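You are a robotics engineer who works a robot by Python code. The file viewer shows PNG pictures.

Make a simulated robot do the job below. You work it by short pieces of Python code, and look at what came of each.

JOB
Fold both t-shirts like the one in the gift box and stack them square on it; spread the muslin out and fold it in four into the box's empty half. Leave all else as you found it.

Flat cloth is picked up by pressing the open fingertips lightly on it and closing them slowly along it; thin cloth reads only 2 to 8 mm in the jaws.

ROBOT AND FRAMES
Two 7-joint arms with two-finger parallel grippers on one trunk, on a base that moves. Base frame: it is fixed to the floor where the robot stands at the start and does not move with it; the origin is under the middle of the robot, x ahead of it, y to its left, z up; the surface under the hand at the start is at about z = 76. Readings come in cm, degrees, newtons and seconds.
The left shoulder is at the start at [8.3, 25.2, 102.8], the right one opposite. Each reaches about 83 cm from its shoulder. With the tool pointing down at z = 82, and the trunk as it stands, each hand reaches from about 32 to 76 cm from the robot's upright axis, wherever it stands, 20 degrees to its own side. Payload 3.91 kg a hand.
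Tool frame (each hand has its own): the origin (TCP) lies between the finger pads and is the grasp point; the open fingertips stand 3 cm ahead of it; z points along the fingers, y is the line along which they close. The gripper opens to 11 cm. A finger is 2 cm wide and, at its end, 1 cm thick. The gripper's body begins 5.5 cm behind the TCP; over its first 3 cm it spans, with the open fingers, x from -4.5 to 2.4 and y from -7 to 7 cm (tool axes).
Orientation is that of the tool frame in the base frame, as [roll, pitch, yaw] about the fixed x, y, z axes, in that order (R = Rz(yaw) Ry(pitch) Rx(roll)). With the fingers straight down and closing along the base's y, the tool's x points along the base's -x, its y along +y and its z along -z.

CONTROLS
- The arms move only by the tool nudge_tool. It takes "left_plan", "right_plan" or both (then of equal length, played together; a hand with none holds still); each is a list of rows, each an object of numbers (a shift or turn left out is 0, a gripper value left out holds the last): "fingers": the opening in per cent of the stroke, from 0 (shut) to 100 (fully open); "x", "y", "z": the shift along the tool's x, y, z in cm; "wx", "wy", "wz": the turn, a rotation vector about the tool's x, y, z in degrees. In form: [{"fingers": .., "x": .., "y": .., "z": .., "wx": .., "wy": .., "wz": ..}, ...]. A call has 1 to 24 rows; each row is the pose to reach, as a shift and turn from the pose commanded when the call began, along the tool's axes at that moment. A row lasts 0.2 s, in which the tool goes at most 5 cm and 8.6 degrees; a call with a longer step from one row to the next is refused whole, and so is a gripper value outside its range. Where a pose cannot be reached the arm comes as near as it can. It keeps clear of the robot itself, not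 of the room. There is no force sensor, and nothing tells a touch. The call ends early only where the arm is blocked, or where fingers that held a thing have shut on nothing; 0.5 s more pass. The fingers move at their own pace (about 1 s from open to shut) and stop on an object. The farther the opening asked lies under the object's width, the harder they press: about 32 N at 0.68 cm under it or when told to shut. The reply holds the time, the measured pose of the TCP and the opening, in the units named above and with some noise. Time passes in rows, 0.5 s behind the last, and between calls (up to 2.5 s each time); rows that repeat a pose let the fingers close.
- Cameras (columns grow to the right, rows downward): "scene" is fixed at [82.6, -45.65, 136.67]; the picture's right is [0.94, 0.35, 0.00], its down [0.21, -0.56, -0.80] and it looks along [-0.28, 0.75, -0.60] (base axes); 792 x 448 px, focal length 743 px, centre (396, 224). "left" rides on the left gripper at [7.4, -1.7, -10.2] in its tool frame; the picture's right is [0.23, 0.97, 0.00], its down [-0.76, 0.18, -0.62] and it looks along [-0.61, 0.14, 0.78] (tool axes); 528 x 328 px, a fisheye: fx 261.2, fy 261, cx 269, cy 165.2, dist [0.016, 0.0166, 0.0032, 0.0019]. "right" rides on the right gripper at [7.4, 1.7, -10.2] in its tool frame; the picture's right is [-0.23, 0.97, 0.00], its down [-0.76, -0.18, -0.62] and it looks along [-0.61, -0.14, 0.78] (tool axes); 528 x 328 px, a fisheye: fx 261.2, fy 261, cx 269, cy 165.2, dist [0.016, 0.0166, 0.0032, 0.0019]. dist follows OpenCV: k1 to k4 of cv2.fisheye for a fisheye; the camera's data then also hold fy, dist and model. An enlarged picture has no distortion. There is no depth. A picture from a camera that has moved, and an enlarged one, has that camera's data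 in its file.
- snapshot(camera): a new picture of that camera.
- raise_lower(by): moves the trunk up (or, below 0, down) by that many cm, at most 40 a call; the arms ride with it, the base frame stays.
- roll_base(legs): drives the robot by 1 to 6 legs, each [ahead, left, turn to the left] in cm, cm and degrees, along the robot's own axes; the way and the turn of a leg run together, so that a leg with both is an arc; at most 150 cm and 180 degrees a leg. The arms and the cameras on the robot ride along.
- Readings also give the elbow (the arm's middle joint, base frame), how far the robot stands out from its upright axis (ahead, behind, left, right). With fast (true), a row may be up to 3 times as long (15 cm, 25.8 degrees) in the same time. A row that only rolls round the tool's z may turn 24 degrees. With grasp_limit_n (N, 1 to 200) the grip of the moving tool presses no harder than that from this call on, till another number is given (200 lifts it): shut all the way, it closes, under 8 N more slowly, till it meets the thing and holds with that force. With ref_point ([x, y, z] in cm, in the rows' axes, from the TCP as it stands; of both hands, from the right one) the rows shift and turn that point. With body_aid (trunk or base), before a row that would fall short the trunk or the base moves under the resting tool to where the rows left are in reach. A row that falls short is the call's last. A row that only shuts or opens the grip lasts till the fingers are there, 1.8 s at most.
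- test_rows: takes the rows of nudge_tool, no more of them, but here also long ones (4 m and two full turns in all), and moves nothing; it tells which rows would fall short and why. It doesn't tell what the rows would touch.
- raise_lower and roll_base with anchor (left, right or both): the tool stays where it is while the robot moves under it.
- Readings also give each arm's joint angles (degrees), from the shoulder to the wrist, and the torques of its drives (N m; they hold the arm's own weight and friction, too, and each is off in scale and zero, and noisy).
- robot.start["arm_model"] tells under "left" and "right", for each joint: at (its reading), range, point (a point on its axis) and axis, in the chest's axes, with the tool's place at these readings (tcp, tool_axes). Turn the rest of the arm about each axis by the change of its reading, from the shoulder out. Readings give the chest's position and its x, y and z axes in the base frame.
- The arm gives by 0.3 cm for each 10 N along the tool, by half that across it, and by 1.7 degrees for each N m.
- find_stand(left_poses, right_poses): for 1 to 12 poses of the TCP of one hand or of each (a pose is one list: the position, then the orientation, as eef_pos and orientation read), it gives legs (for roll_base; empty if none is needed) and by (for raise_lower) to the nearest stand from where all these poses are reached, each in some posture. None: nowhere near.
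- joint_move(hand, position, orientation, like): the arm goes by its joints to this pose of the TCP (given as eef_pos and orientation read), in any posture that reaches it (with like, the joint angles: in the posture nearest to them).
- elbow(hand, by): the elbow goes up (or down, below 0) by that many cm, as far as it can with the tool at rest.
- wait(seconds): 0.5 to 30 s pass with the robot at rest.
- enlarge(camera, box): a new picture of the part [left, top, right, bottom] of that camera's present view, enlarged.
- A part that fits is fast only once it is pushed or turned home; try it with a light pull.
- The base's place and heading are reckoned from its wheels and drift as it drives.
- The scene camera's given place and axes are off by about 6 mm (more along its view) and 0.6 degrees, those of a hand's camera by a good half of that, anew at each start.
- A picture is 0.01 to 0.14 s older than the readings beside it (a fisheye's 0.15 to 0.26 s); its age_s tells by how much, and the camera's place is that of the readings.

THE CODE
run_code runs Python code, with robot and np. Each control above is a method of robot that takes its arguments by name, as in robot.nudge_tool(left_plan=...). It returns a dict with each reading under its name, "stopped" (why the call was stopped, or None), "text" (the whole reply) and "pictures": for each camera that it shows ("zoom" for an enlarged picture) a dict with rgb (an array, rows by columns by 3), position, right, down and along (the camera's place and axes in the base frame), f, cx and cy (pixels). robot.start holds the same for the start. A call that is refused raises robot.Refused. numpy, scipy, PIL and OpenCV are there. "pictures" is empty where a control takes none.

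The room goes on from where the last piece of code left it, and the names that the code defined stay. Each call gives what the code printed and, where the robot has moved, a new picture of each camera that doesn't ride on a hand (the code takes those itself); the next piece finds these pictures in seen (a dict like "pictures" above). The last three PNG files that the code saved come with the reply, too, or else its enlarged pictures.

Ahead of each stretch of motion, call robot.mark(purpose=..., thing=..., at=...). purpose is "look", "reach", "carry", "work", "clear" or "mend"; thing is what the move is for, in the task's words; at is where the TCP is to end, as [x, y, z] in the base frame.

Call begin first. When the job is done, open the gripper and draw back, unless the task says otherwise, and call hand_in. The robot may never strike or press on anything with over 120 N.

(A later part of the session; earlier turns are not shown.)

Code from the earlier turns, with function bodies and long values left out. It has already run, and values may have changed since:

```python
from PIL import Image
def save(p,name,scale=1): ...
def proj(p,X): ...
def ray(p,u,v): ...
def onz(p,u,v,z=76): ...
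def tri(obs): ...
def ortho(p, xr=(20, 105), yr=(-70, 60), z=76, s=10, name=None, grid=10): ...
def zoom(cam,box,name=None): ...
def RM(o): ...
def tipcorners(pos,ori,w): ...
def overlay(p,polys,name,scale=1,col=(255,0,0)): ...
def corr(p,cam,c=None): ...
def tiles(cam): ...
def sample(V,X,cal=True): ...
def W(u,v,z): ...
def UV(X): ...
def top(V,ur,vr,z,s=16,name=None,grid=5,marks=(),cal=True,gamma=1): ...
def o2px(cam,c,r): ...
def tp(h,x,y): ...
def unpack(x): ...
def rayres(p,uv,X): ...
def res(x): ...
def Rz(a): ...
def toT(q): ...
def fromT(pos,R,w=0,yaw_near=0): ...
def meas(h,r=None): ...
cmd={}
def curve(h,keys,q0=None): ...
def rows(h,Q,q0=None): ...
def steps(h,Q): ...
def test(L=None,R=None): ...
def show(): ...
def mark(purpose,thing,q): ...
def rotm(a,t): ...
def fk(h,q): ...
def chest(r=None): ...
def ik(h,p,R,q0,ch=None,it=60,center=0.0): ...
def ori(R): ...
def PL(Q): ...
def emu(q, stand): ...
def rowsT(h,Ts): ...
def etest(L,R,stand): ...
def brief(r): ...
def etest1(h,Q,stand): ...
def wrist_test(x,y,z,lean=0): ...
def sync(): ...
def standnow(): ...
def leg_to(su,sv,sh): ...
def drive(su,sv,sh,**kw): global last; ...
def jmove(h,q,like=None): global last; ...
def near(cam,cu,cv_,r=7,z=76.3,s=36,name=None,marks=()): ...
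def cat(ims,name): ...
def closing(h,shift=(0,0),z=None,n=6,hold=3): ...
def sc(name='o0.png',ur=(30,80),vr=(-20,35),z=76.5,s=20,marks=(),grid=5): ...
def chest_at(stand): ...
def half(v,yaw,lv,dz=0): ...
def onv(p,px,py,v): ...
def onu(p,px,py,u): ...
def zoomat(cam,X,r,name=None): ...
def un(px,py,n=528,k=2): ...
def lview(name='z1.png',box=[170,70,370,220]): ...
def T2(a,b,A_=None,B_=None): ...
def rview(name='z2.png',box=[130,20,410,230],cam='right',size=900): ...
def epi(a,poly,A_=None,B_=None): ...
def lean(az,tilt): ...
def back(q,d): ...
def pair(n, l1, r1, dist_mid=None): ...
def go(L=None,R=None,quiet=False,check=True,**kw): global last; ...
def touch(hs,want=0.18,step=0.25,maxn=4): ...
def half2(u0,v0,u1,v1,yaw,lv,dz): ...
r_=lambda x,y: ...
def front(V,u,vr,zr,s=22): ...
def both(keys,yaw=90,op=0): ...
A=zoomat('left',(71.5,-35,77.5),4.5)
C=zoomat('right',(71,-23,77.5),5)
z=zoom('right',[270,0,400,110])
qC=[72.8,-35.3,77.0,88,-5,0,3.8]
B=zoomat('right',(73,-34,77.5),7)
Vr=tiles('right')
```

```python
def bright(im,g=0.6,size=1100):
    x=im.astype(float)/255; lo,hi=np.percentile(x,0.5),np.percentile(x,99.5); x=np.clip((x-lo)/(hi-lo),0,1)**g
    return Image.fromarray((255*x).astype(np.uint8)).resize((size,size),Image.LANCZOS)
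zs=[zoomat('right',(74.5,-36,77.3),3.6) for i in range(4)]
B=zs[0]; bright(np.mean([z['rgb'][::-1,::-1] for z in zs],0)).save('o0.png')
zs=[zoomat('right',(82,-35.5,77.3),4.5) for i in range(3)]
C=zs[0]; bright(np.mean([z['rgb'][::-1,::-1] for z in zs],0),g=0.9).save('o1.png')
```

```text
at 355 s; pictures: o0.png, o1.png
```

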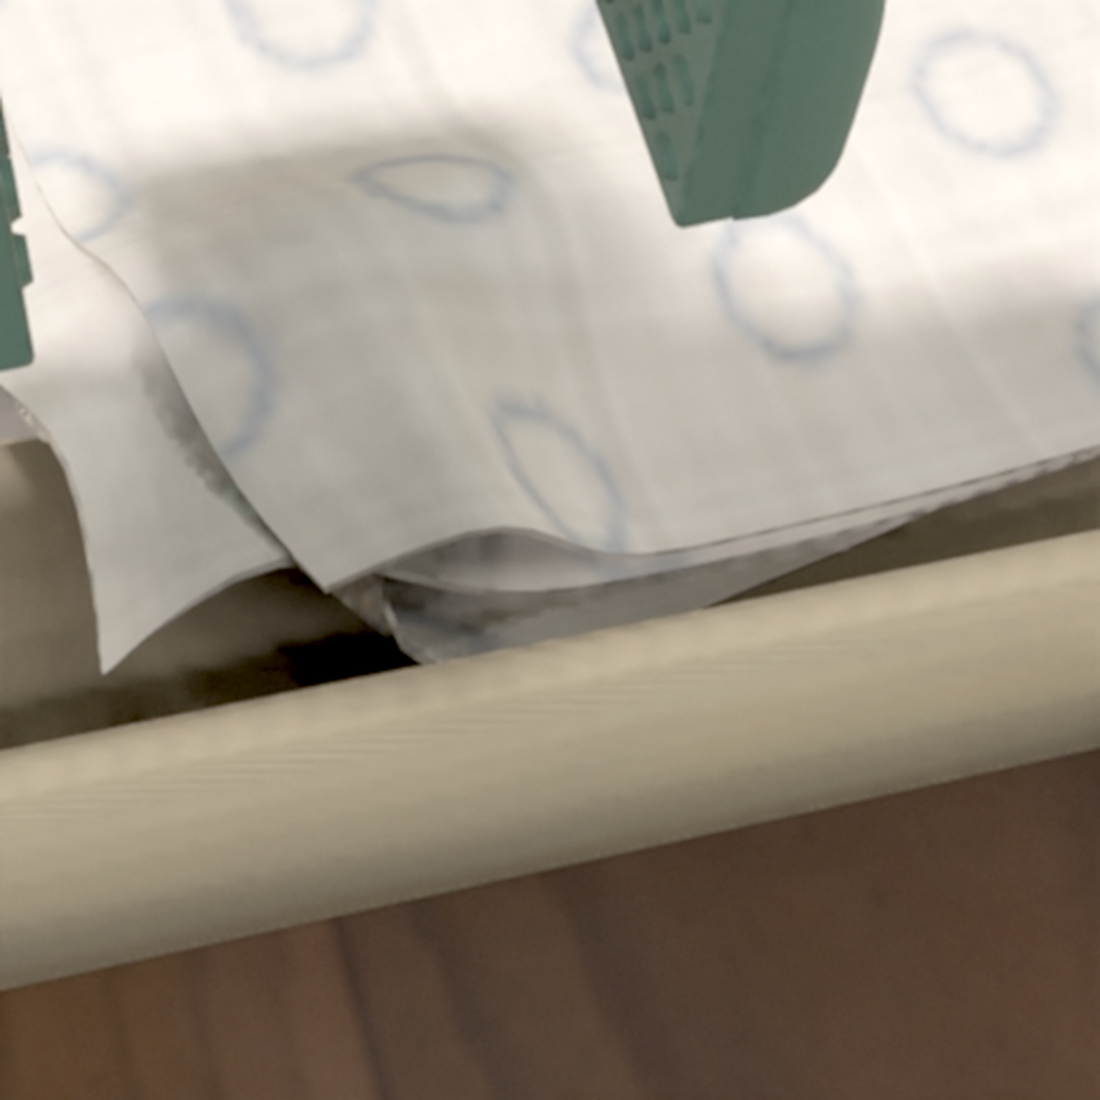

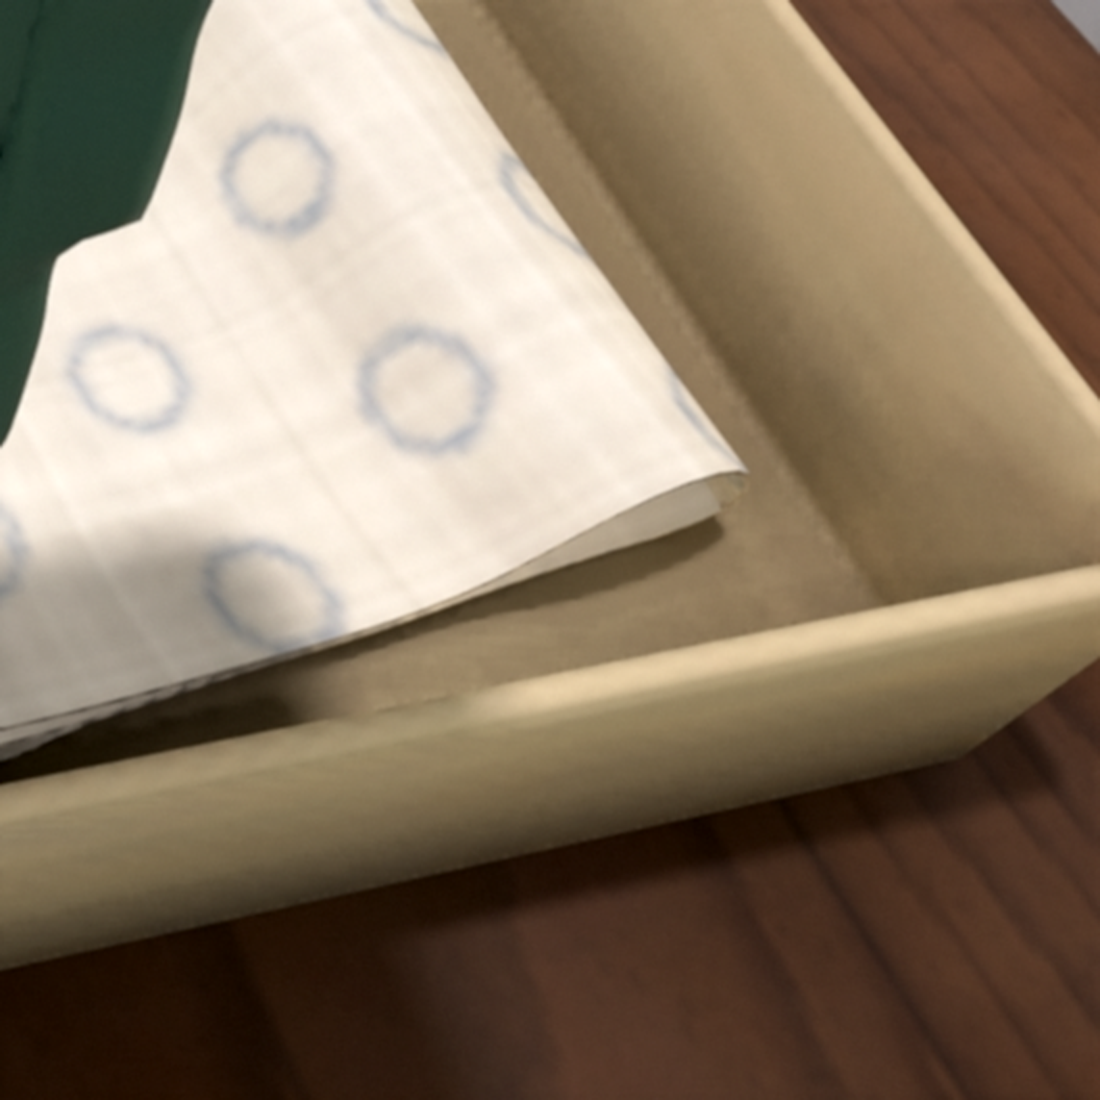

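```python
mark('mend','muslin, lowest corner',[69.3,-35.4,76.3,88,10,0,0])
go(R=[(3,[70.4,-33.3,81.3,88,5,0,1.2]),(5,[69.3,-32.8,79.8,88,10,0,0]),(8,[69.2,-32.8,77.2,88,10,0,0])])
B=zoomat('right',(70.5,-33.5,77),5.5); Image.fromarray(B['rgb'][::-1,::-1]).resize((1056,1056),Image.LANCZOS).save('o1.png')
zl2=zoomat('left',(68,-32,82),8); Image.fromarray(zl2['rgb'][::-1,::-1]).resize((1056,1056),Image.LANCZOS).save('o0.png')
```

```text
left at [ 54.02  26.99  91.98 -19.68   0.17   8.22   3.56] err [ 0.02 -0.01 -0.02  0.32  0.17  0.22]
    q [132.6, 64.2, -105.7, 119.1, 99.6, -78.4, 33.3] tau [12.81, -1.78, 6.54, -0.23, 0.3, -0.1, -0.08] elbow [ 33.52  53.05 116.2 ]
right at [ 69.19 -32.8   77.21  87.97  10.    -0.05   0.  ] err [-0.01  0.    0.01 -0.03  0.   -0.05]
    q [107.9, 35.9, -98.0, 61.3, 94.0, -83.1, -62.7] tau [20.64, 1.17, 6.33, -0.4, -0.04, -0.08, 0.01] elbow [ 45.21 -43.19 107.29]
t 357.0 chest [15.04, 1.85, 113.5] base [10.48, 1.01, 10.4]
at 357 s; pictures: scene, o1.png, o0.png
```

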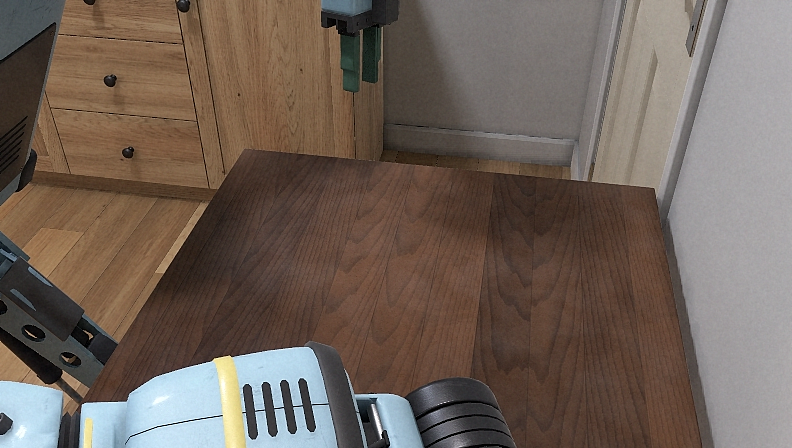

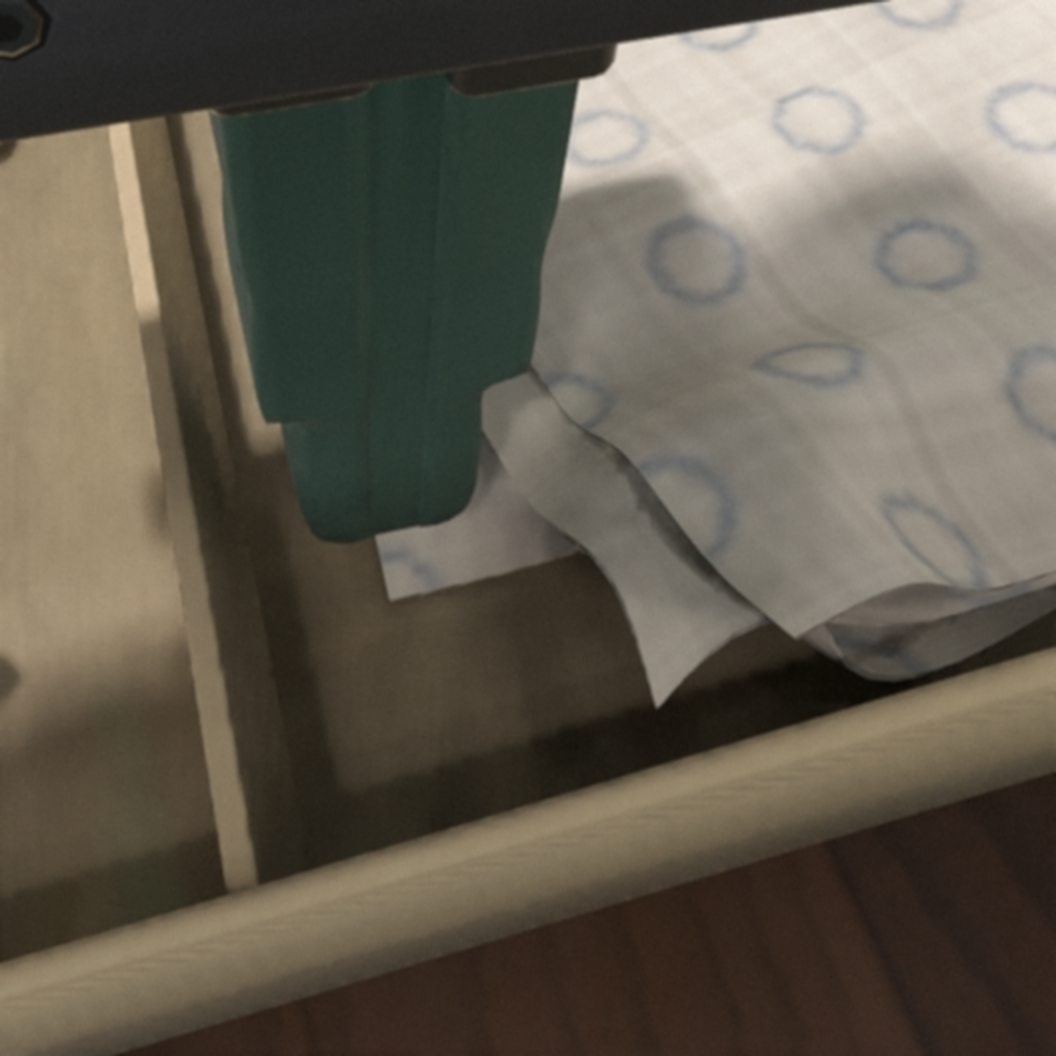

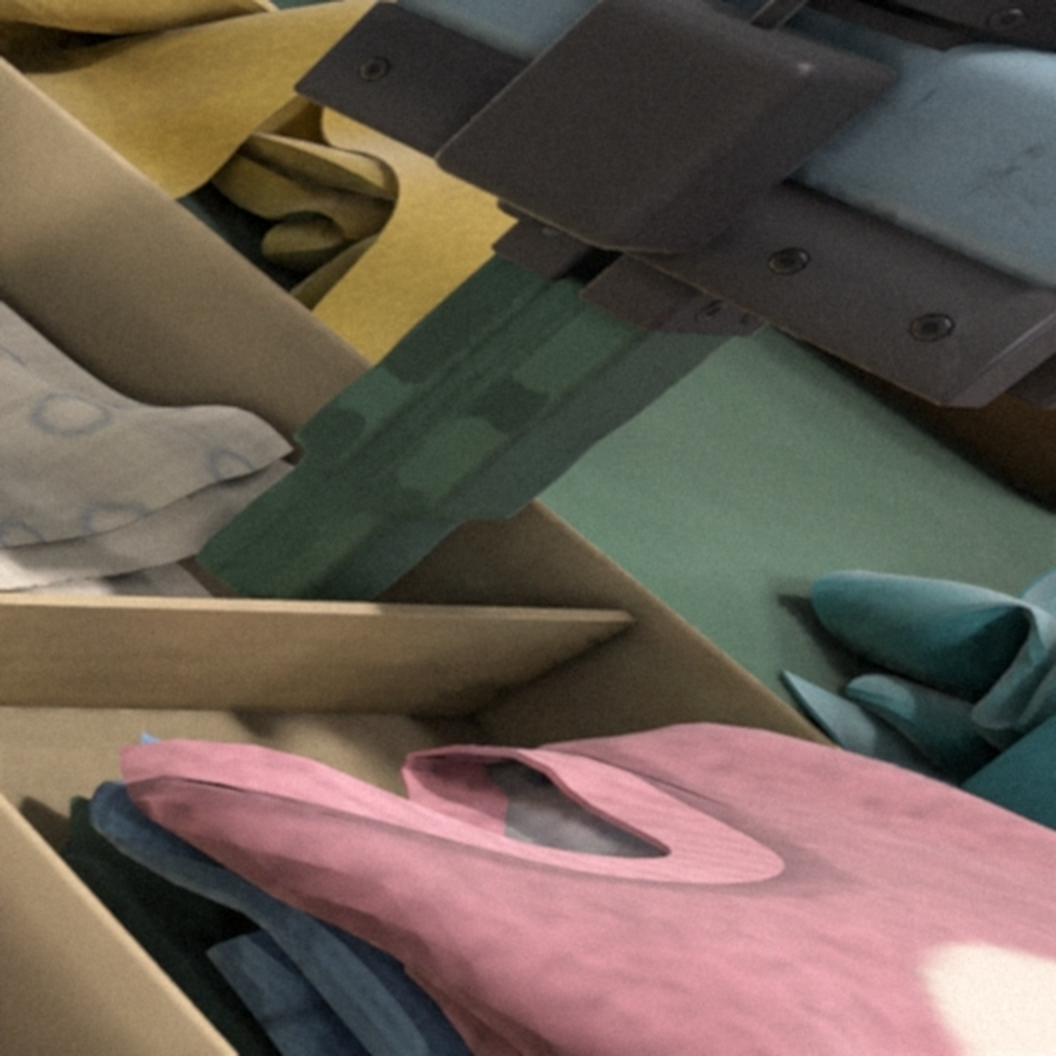

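```python
go(R=[(2,[69.25,-32.8,76.4,88,10,0,0])],quiet=True)
touch(['right'],step=0.2,maxn=4)
z0=cmd['right'][2]
go(R=[(7,[69.55,-35.5,z0,88,10,0,0])])
B=zoomat('right',(71.5,-35,77),5.5); Image.fromarray(B['rgb'][::-1,::-1]).resize((1056,1056),Image.LANCZOS).save('o1.png')
Vr=tiles('right'); top(Vr,(64,90),(-42,-18),76.4,s=32,name='o2.png')
```

```text
{'right': (np.float64(76.18), np.float64(0.18))}
left at [ 53.97  27.02  91.97 -19.68   0.17   8.22   3.56] err [-0.03  0.02 -0.03  0.32  0.17  0.22]
    q [132.7, 64.2, -105.7, 119.1, 99.6, -78.4, 33.3] tau [13.42, -2.58, 7.49, 0.06, 0.35, -0.15, -0.03] elbow [ 33.52  53.05 116.2 ]
right at [ 69.6  -35.31  76.17  88.09   9.9   -0.23   0.  ] err [ 0.05  0.19  0.17  0.09 -0.1  -0.23]
    q [106.4, 36.4, -97.1, 57.1, 93.6, -82.6, -67.5] tau [18.62, 2.25, 5.83, -1.39, -0.32, -0.26, 0.04] elbow [ 44.88 -43.31 106.59]
t 360.4 chest [15.01, 1.87, 113.51] base [10.48, 1.01, 10.4]
at 360 s; pictures: scene, o1.png, o2.png
```

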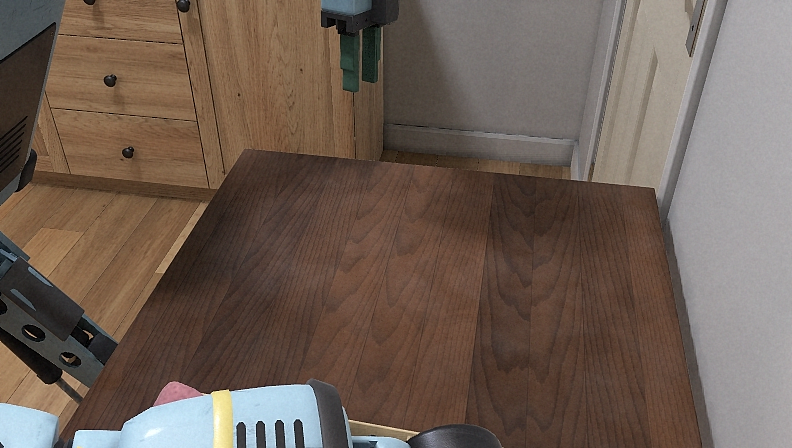

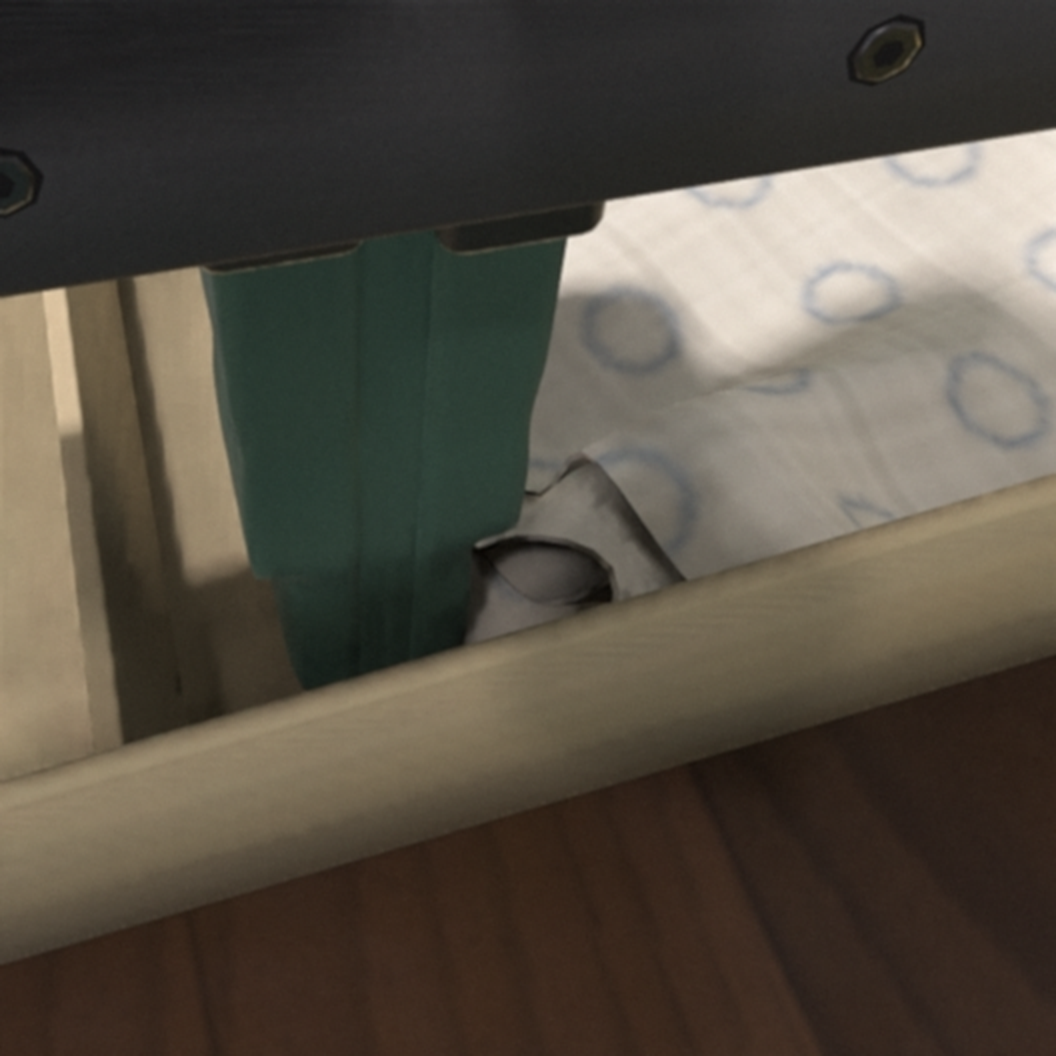

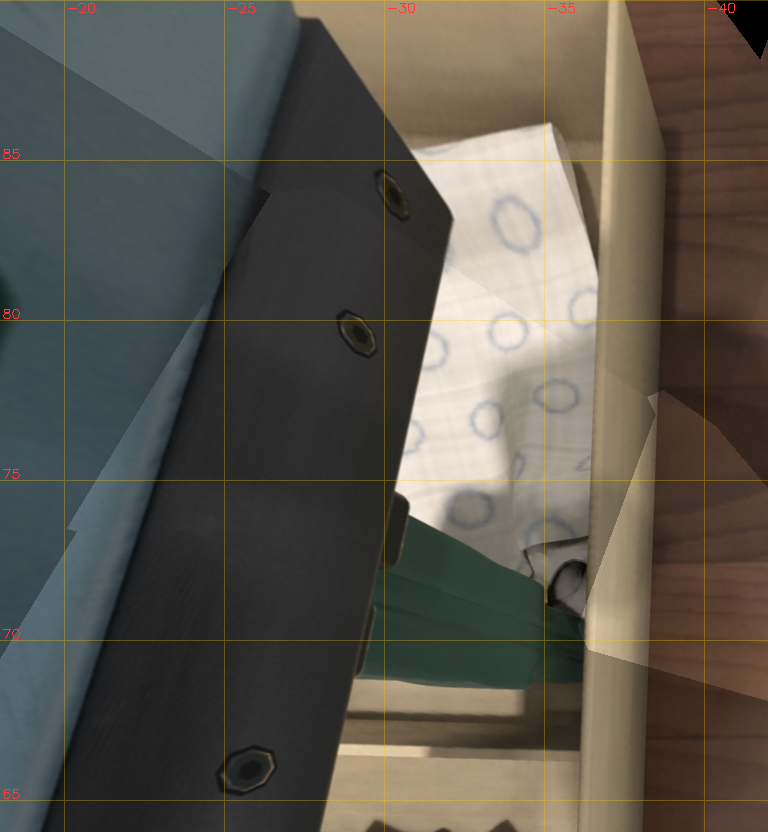

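```python
go(R=[(2,[69.3,-35.4,78.5,88,10,0,0]),(4,[69.6,-34.6,82.5,88,7,0,1]),(9,[73,-27,86,88,0,0,3])])
Vr=tiles('right'); top(Vr,(64,90),(-42,-16),76.5,s=34,name='o2.png')
B=zoomat('right',(73,-35,77.5),5.5); bright(B['rgb'][::-1,::-1],0.9,1056).save('o1.png')
A=zoomat('left',(74,-32,77.5),7.5); bright(A['rgb'][::-1,::-1],0.9,1056).save('o0.png')
```

```text
left at [ 53.99  26.99  91.97 -19.68   0.17   8.22   3.56] err [-0.01 -0.01 -0.03  0.32  0.17  0.22]
    q [132.8, 64.2, -105.6, 119.1, 99.7, -78.5, 33.3] tau [12.98, -2.24, 7.17, -0.47, 0.35, -0.12, -0.13] elbow [ 33.52  53.05 116.2 ]
right at [ 72.97 -27.    85.99  88.    -0.1   -0.1    2.89] err [-0.03  0.   -0.01 -0.   -0.1  -0.1 ]
    q [116.5, 33.9, -96.2, 68.9, 91.5, -83.1, -52.9] tau [20.82, 0.56, 7.5, -1.16, -0.08, -0.02, -0.01] elbow [ 46.22 -42.13 111.51]
t 362.7 chest [15.05, 1.84, 113.45] base [10.48, 1.01, 10.4]
at 363 s; pictures: scene, o2.png, o1.png, o0.png
```

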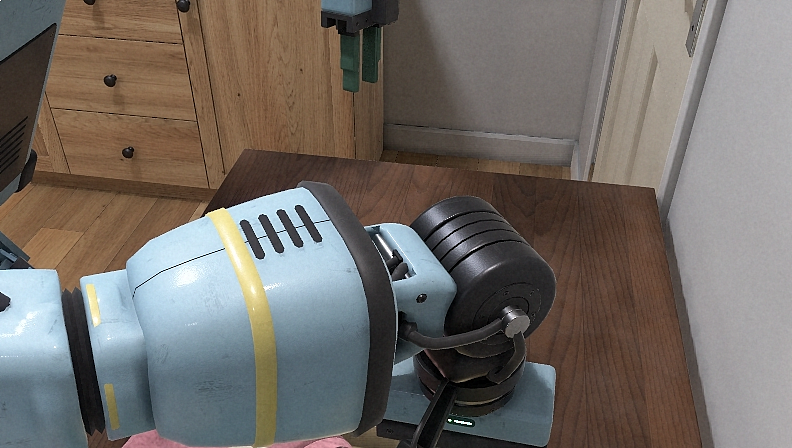

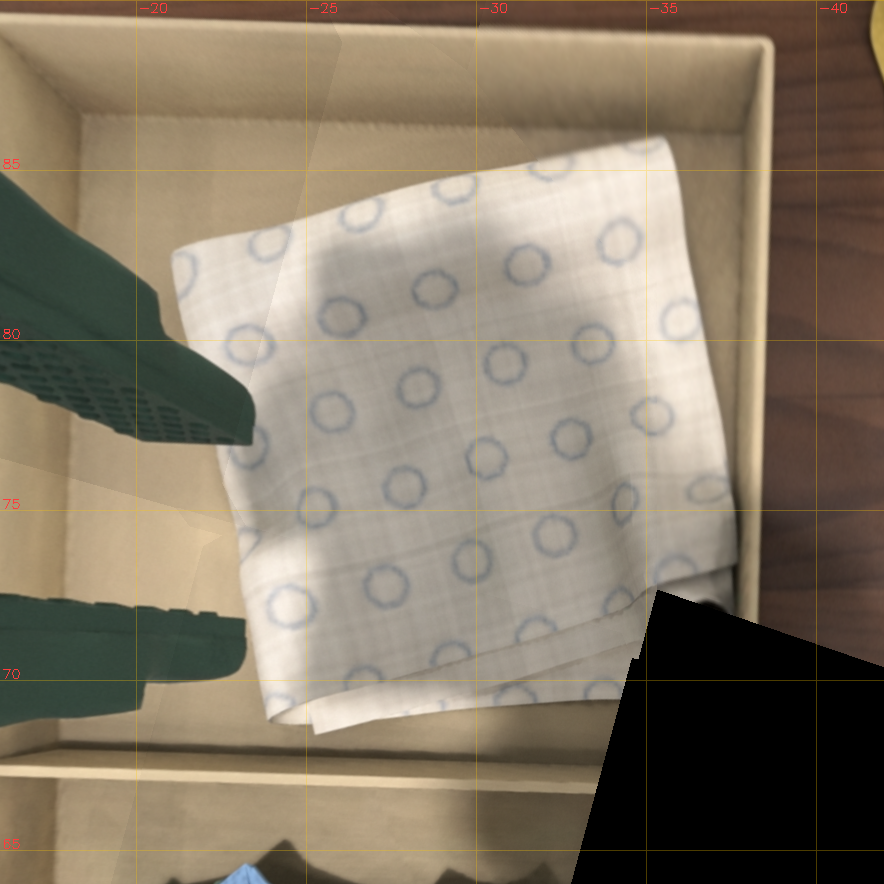

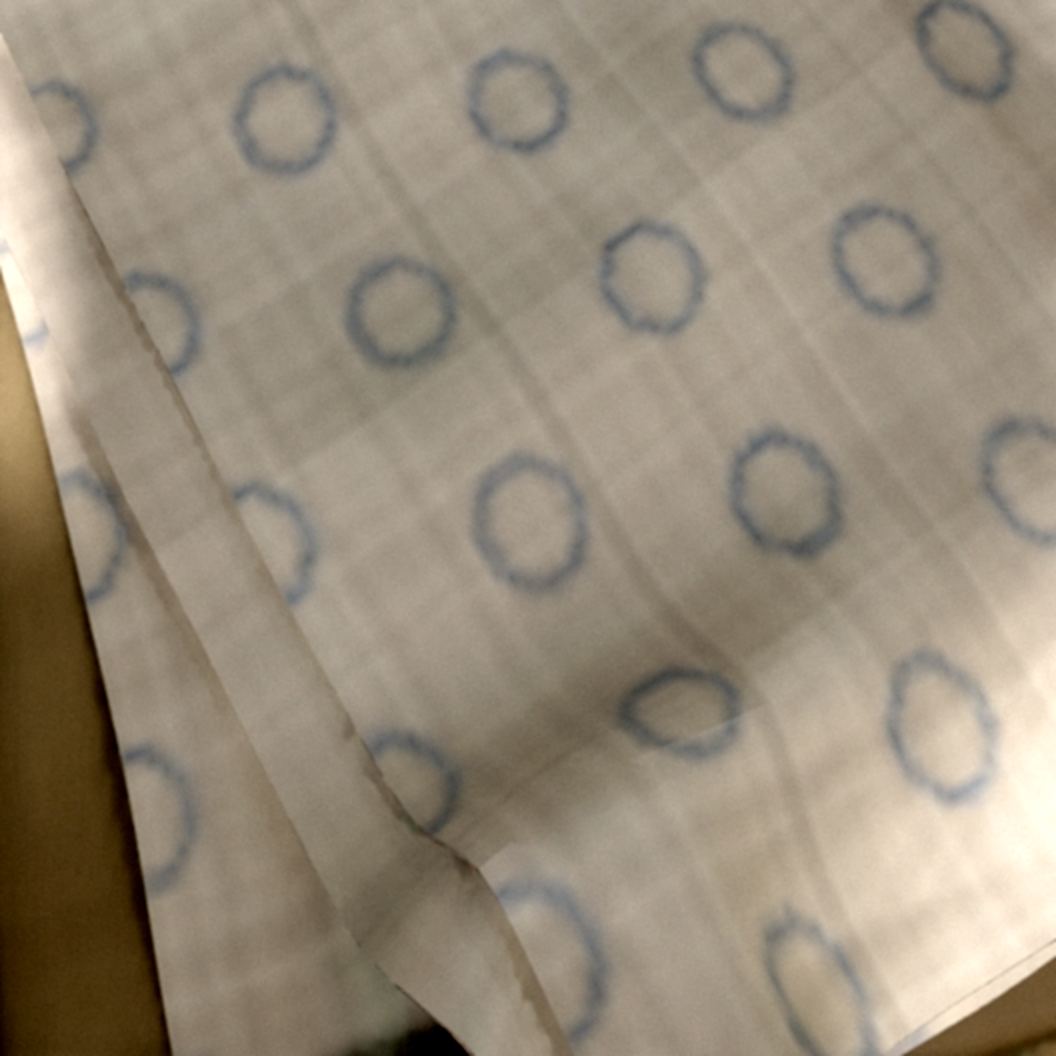

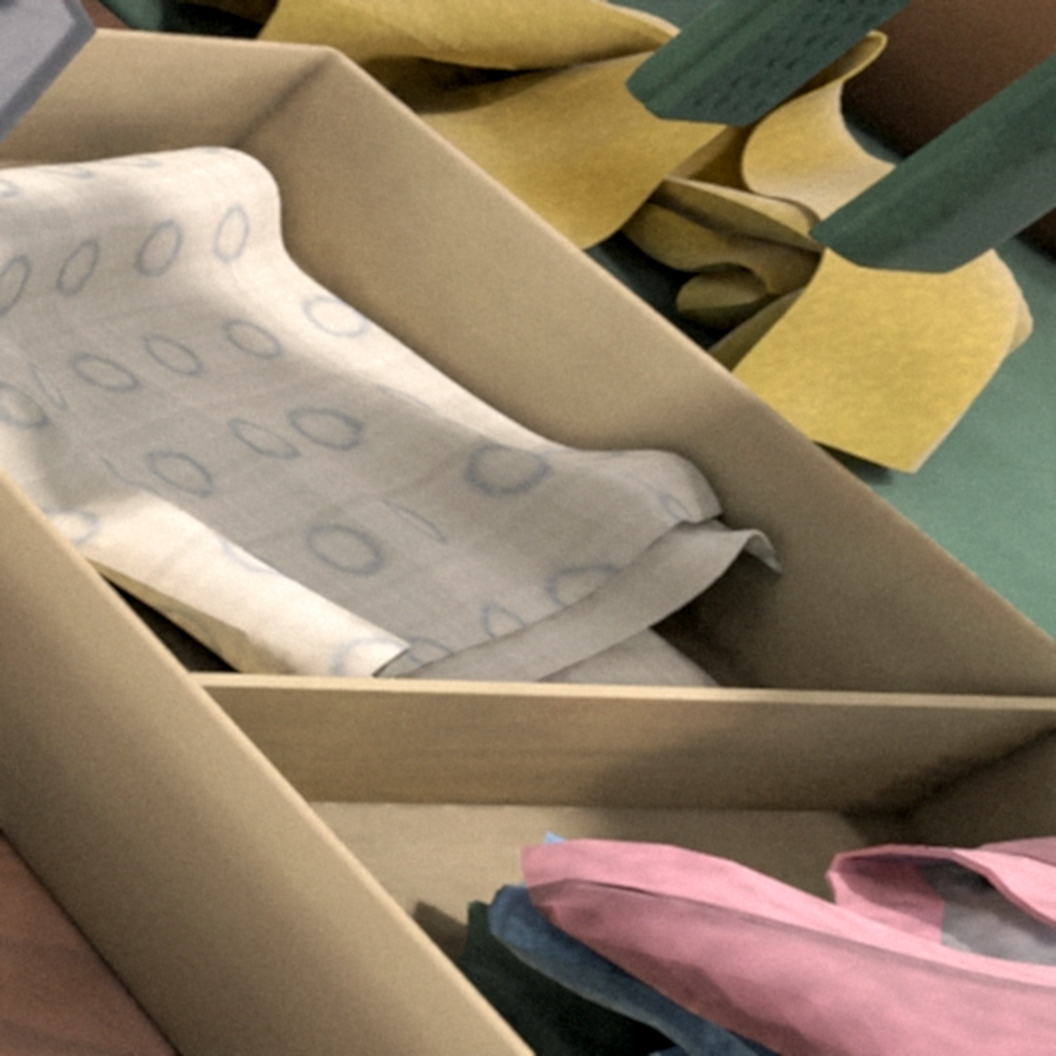

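```python
mark('mend','folded muslin',[77.9,-24.5,76.3,88,0,0,6])
go(R=[(4,[76.3,-26.6,80.5,96,0,0,5.8]),(7,[76.8,-26.5,76.6,98,0,0,6])],quiet=True)
touch(['right'],step=0.2,maxn=4)
z0=cmd['right'][2]
go(R=[(8,[77.9,-24.4,z0,88,0,0,6])],quiet=True)
go(R=[(3,[77.6,-25.5,80.5,88,0,0,5.5]),(7,[75.5,-30,83,88,0,0,3])])
Vr=tiles('right'); top(Vr,(64,90),(-42,-16),76.5,s=34,name='o2.png')
B=zoomat('right',(73,-33.5,77.5),5.5); bright(B['rgb'][::-1,::-1],0.9,1056).save('o1.png')
A=zoomat('left',(74,-32,77.5),7.5); bright(A['rgb'][::-1,::-1],0.9,1056).save('o0.png')
```

```text
{'right': (np.float64(76.21), np.float64(0.21))}
left at [ 54.    27.01  91.97 -19.68   0.17   8.22   3.56] err [-0.    0.01 -0.03  0.32  0.17  0.22]
    q [132.8, 64.2, -105.6, 119.1, 99.7, -78.6, 33.3] tau [13.37, -2.85, 7.0, -0.32, 0.27, -0.2, -0.04] elbow [ 33.52  53.05 116.09]
right at [ 75.51 -29.94  83.01  87.9   -0.1    0.1    3.  ] err [ 0.01  0.06  0.01 -0.1  -0.1   0.1 ]
    q [113.5, 31.1, -96.5, 57.2, 91.5, -80.6, -61.6] tau [21.4, 0.89, 7.03, -1.19, -0.05, -0.16, 0.1] elbow [ 46.89 -40.64 109.9 ]
t 370.3 chest [15.07, 1.84, 113.43] base [10.48, 1.01, 10.4]
at 370 s; pictures: scene, o2.png, o1.png, o0.png
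```

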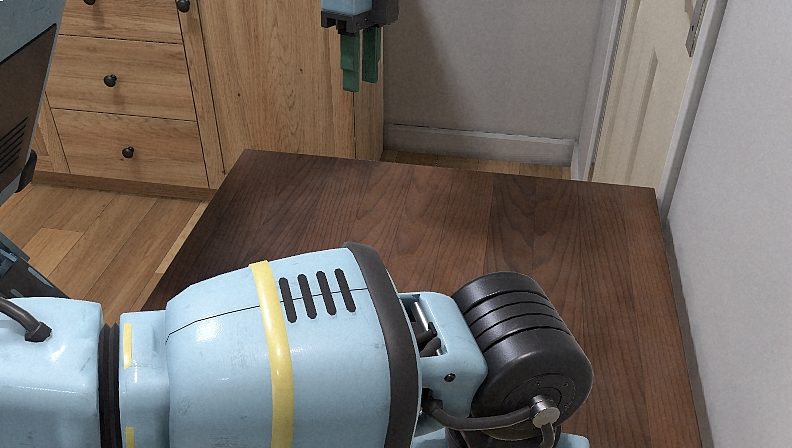

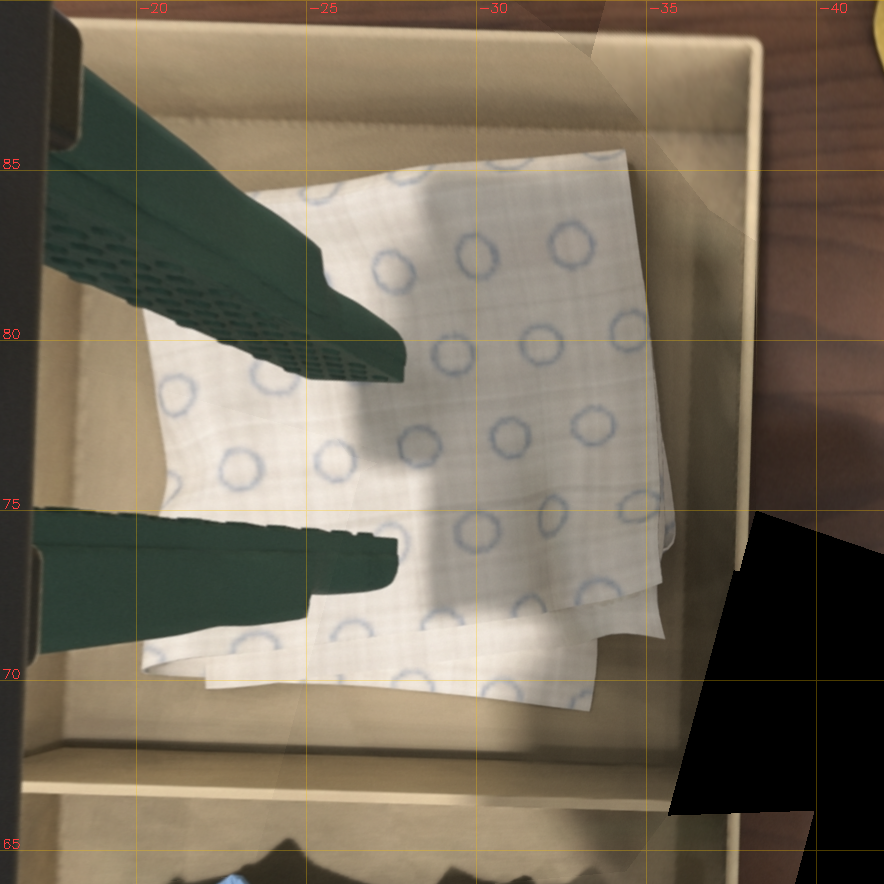

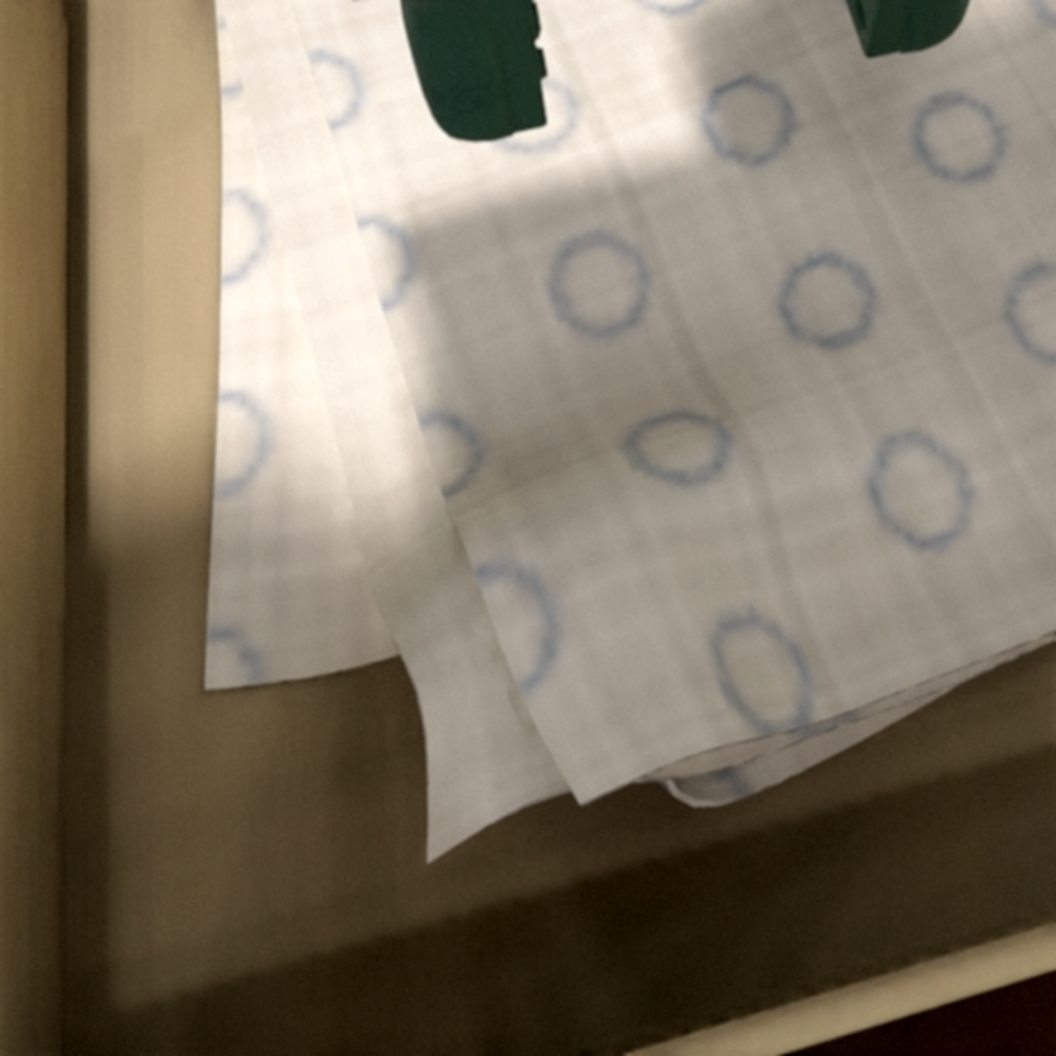

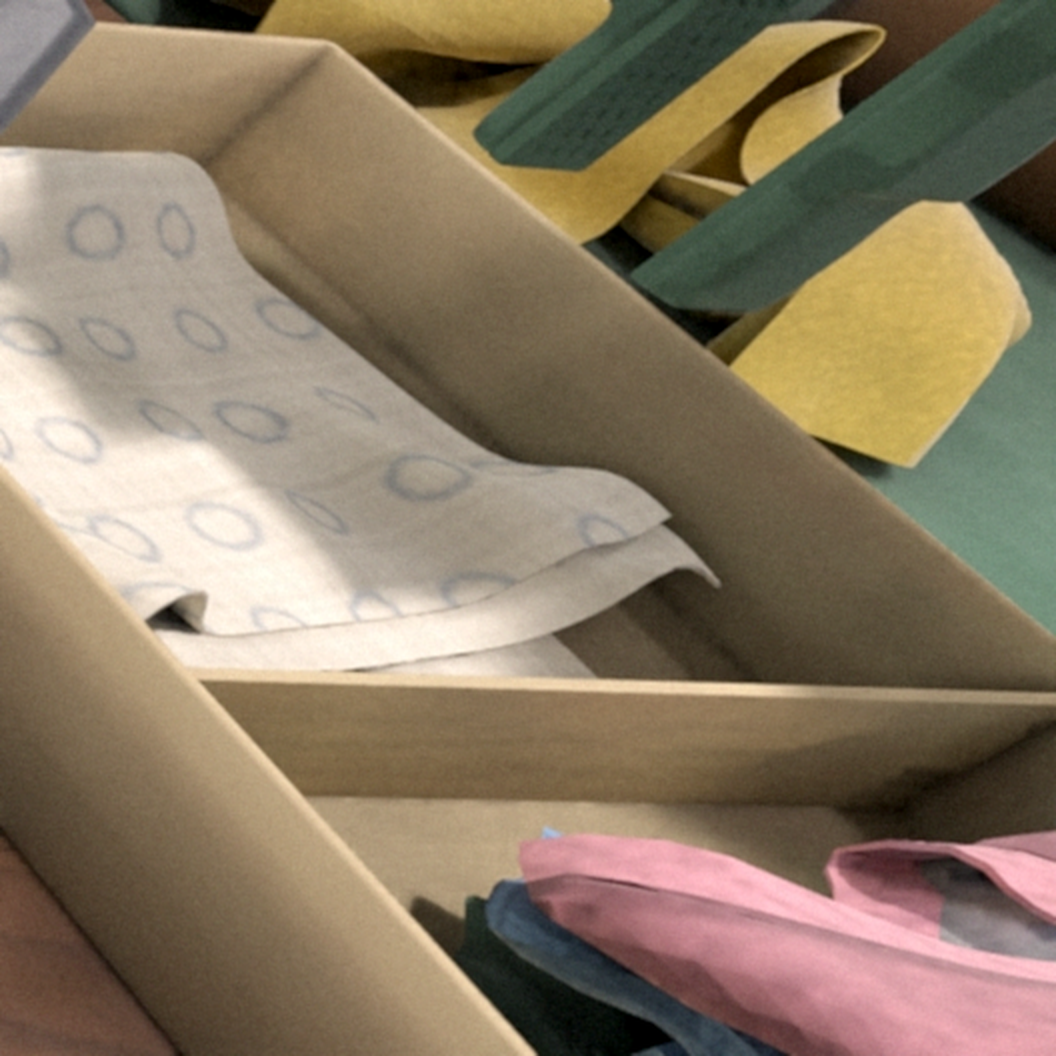

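```python
def pinq(w,lam,zc,upin=79.2,v=-34.2):
    s=w/2+1; l=np.radians(lam)
    return [upin-s*np.cos(l),v,zc+s*np.sin(l),88,lam,0,w]
S=[(1.3,2.5),(1.9,4),(2.6,5),(3.3,6),(4.1,6),(4.9,5.5),(5.7,4.8),(6.5,4.2),(7.3,3.6),(8.0,3.2)]
r=test(None,np.array([pinq(w,l,76.0) for w,l in S]))
if 'every row' in r['text']:
    mark('mend','muslin, raised corners',pinq(8,3.2,76.0))
    q=pinq(1.3,2.5,76.35); go(R=[(3,[77.3,-33.5,80,88,1.5,0,1.6]),(6,q)],quiet=True)
    touch(['right'],step=0.2,maxn=3)
    zc=cmd['right'][2]-(1.65*np.sin(np.radians(2.5)))
    go(R=np.array([pinq(w,l,zc) for w,l in S[1:]]))
    B=zoomat('right',(73,-34,77),6); bright(B['rgb'][::-1,::-1],0.9,1056).save('o1.png')
    A=zoomat('left',(74,-32,77.5),7.5); bright(A['rgb'][::-1,::-1],0.9,1056).save('o0.png')
```

```text
every row is in reach
{'right': (np.float64(76.22), np.float64(0.2))}
left at [ 53.98  27.    91.96 -19.68   0.17   8.22   3.56] err [-0.02  0.   -0.04  0.32  0.17  0.22]
    q [132.7, 64.2, -105.6, 119.1, 99.7, -78.5, 33.3] tau [13.49, -2.52, 6.99, -0.29, 0.3, -0.2, -0.01] elbow [ 33.53  53.05 116.18]
right at [ 74.31 -34.14  76.36  88.1    2.61   0.11   8.02] err [ 0.1   0.06  0.13  0.1  -0.59  0.11]
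    q [106.9, 31.4, -97.0, 49.7, 91.9, -76.9, -69.5] tau [18.96, 1.48, 5.07, -1.17, 0.03, -0.52, 0.11] elbow [ 46.35 -40.83 106.59]
t 374.9 chest [15.03, 1.84, 113.49] base [10.48, 1.01, 10.4]
at 375 s; pictures: scene, o1.png, o0.png
```

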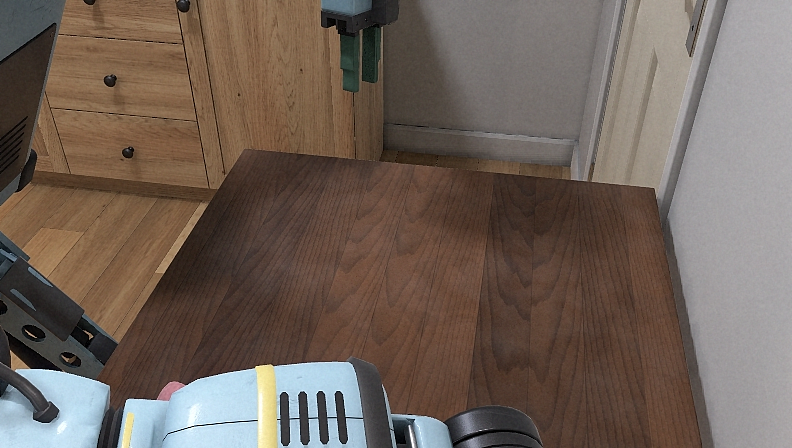

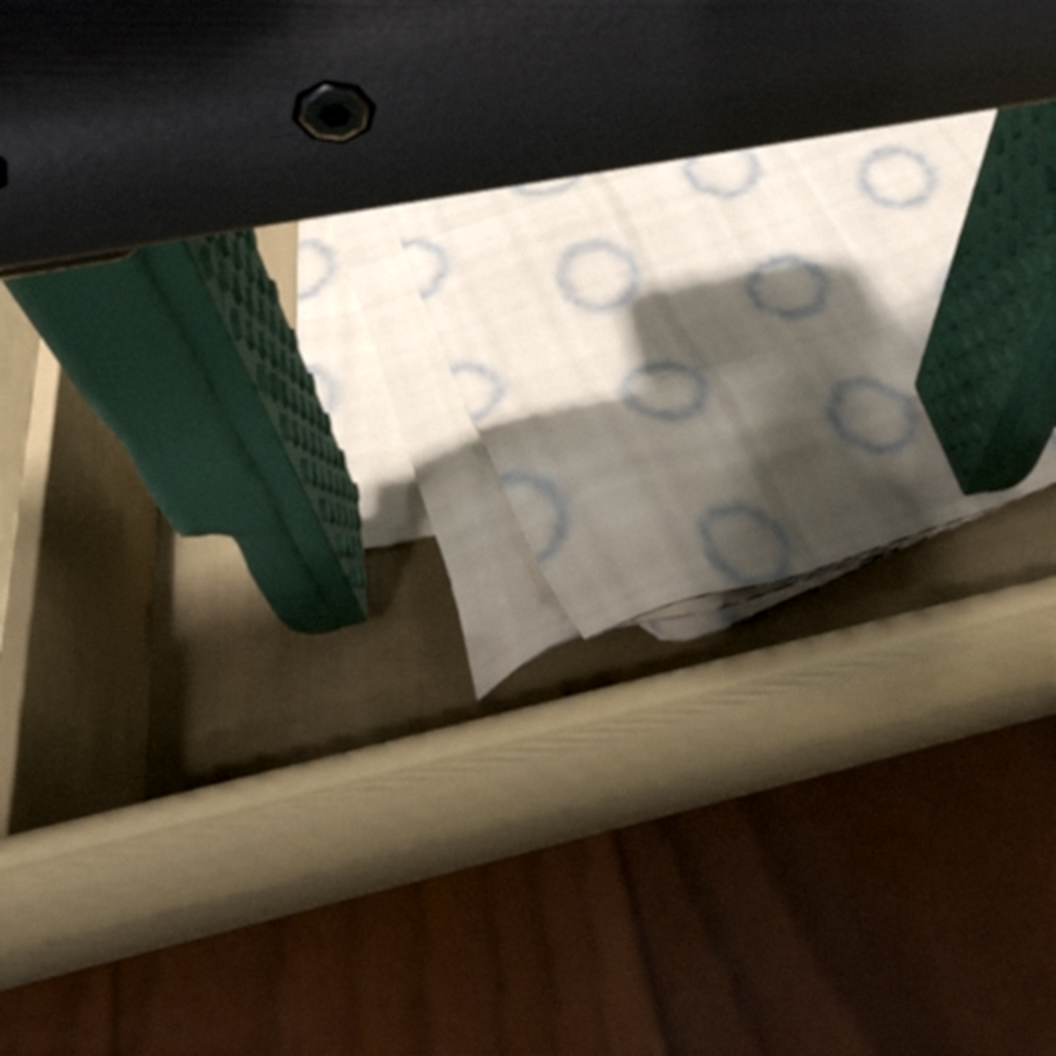

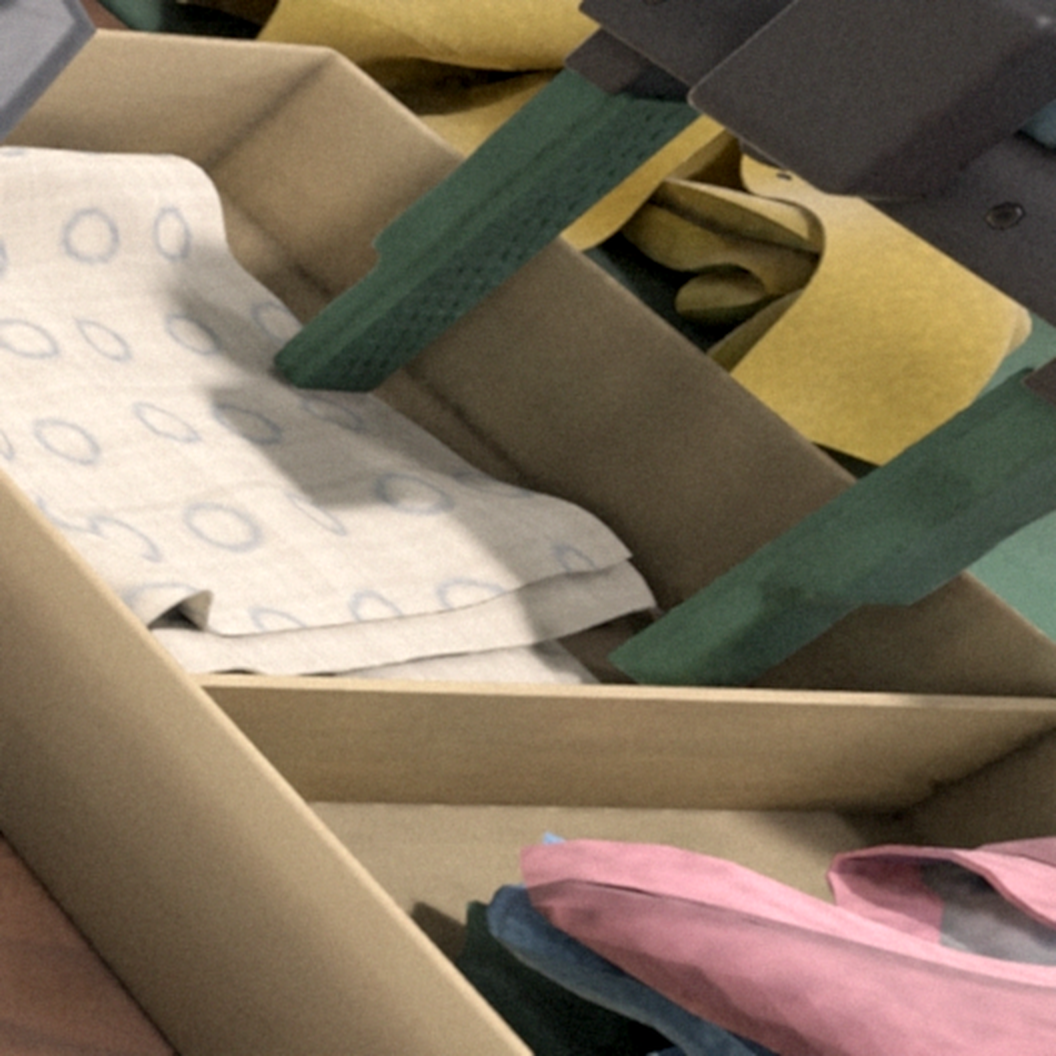

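```python
print('L4',T2(un(632,557),un(586,638)),'L3',T2(un(655,607),un(479,699)))
print('L2 roll',UV(onz(B,*un(665,640),76.8)),UV(onz(B,*un(640,622),77.3)))
zs=[zoomat('right',(74.3,-35.5,77),2.6) for i in range(5)]
bright(np.mean([z['rgb'][::-1,::-1] for z in zs],0),0.8).save('o0.png')
near('right',74,-33,r=6,z=76.4,s=70,name='o1.png');
```

```text
L4 (array([ 73.29, -36.28,  77.53]), array([0.38, 0.38])) L3 (array([ 72.1 , -36.42,  77.15]), array([0.55, 0.55]))
L2 roll [ 73.85 -36.4   76.8 ] [ 73.59 -36.31  77.3 ]
at 375 s; pictures: o0.png, o1.png
```

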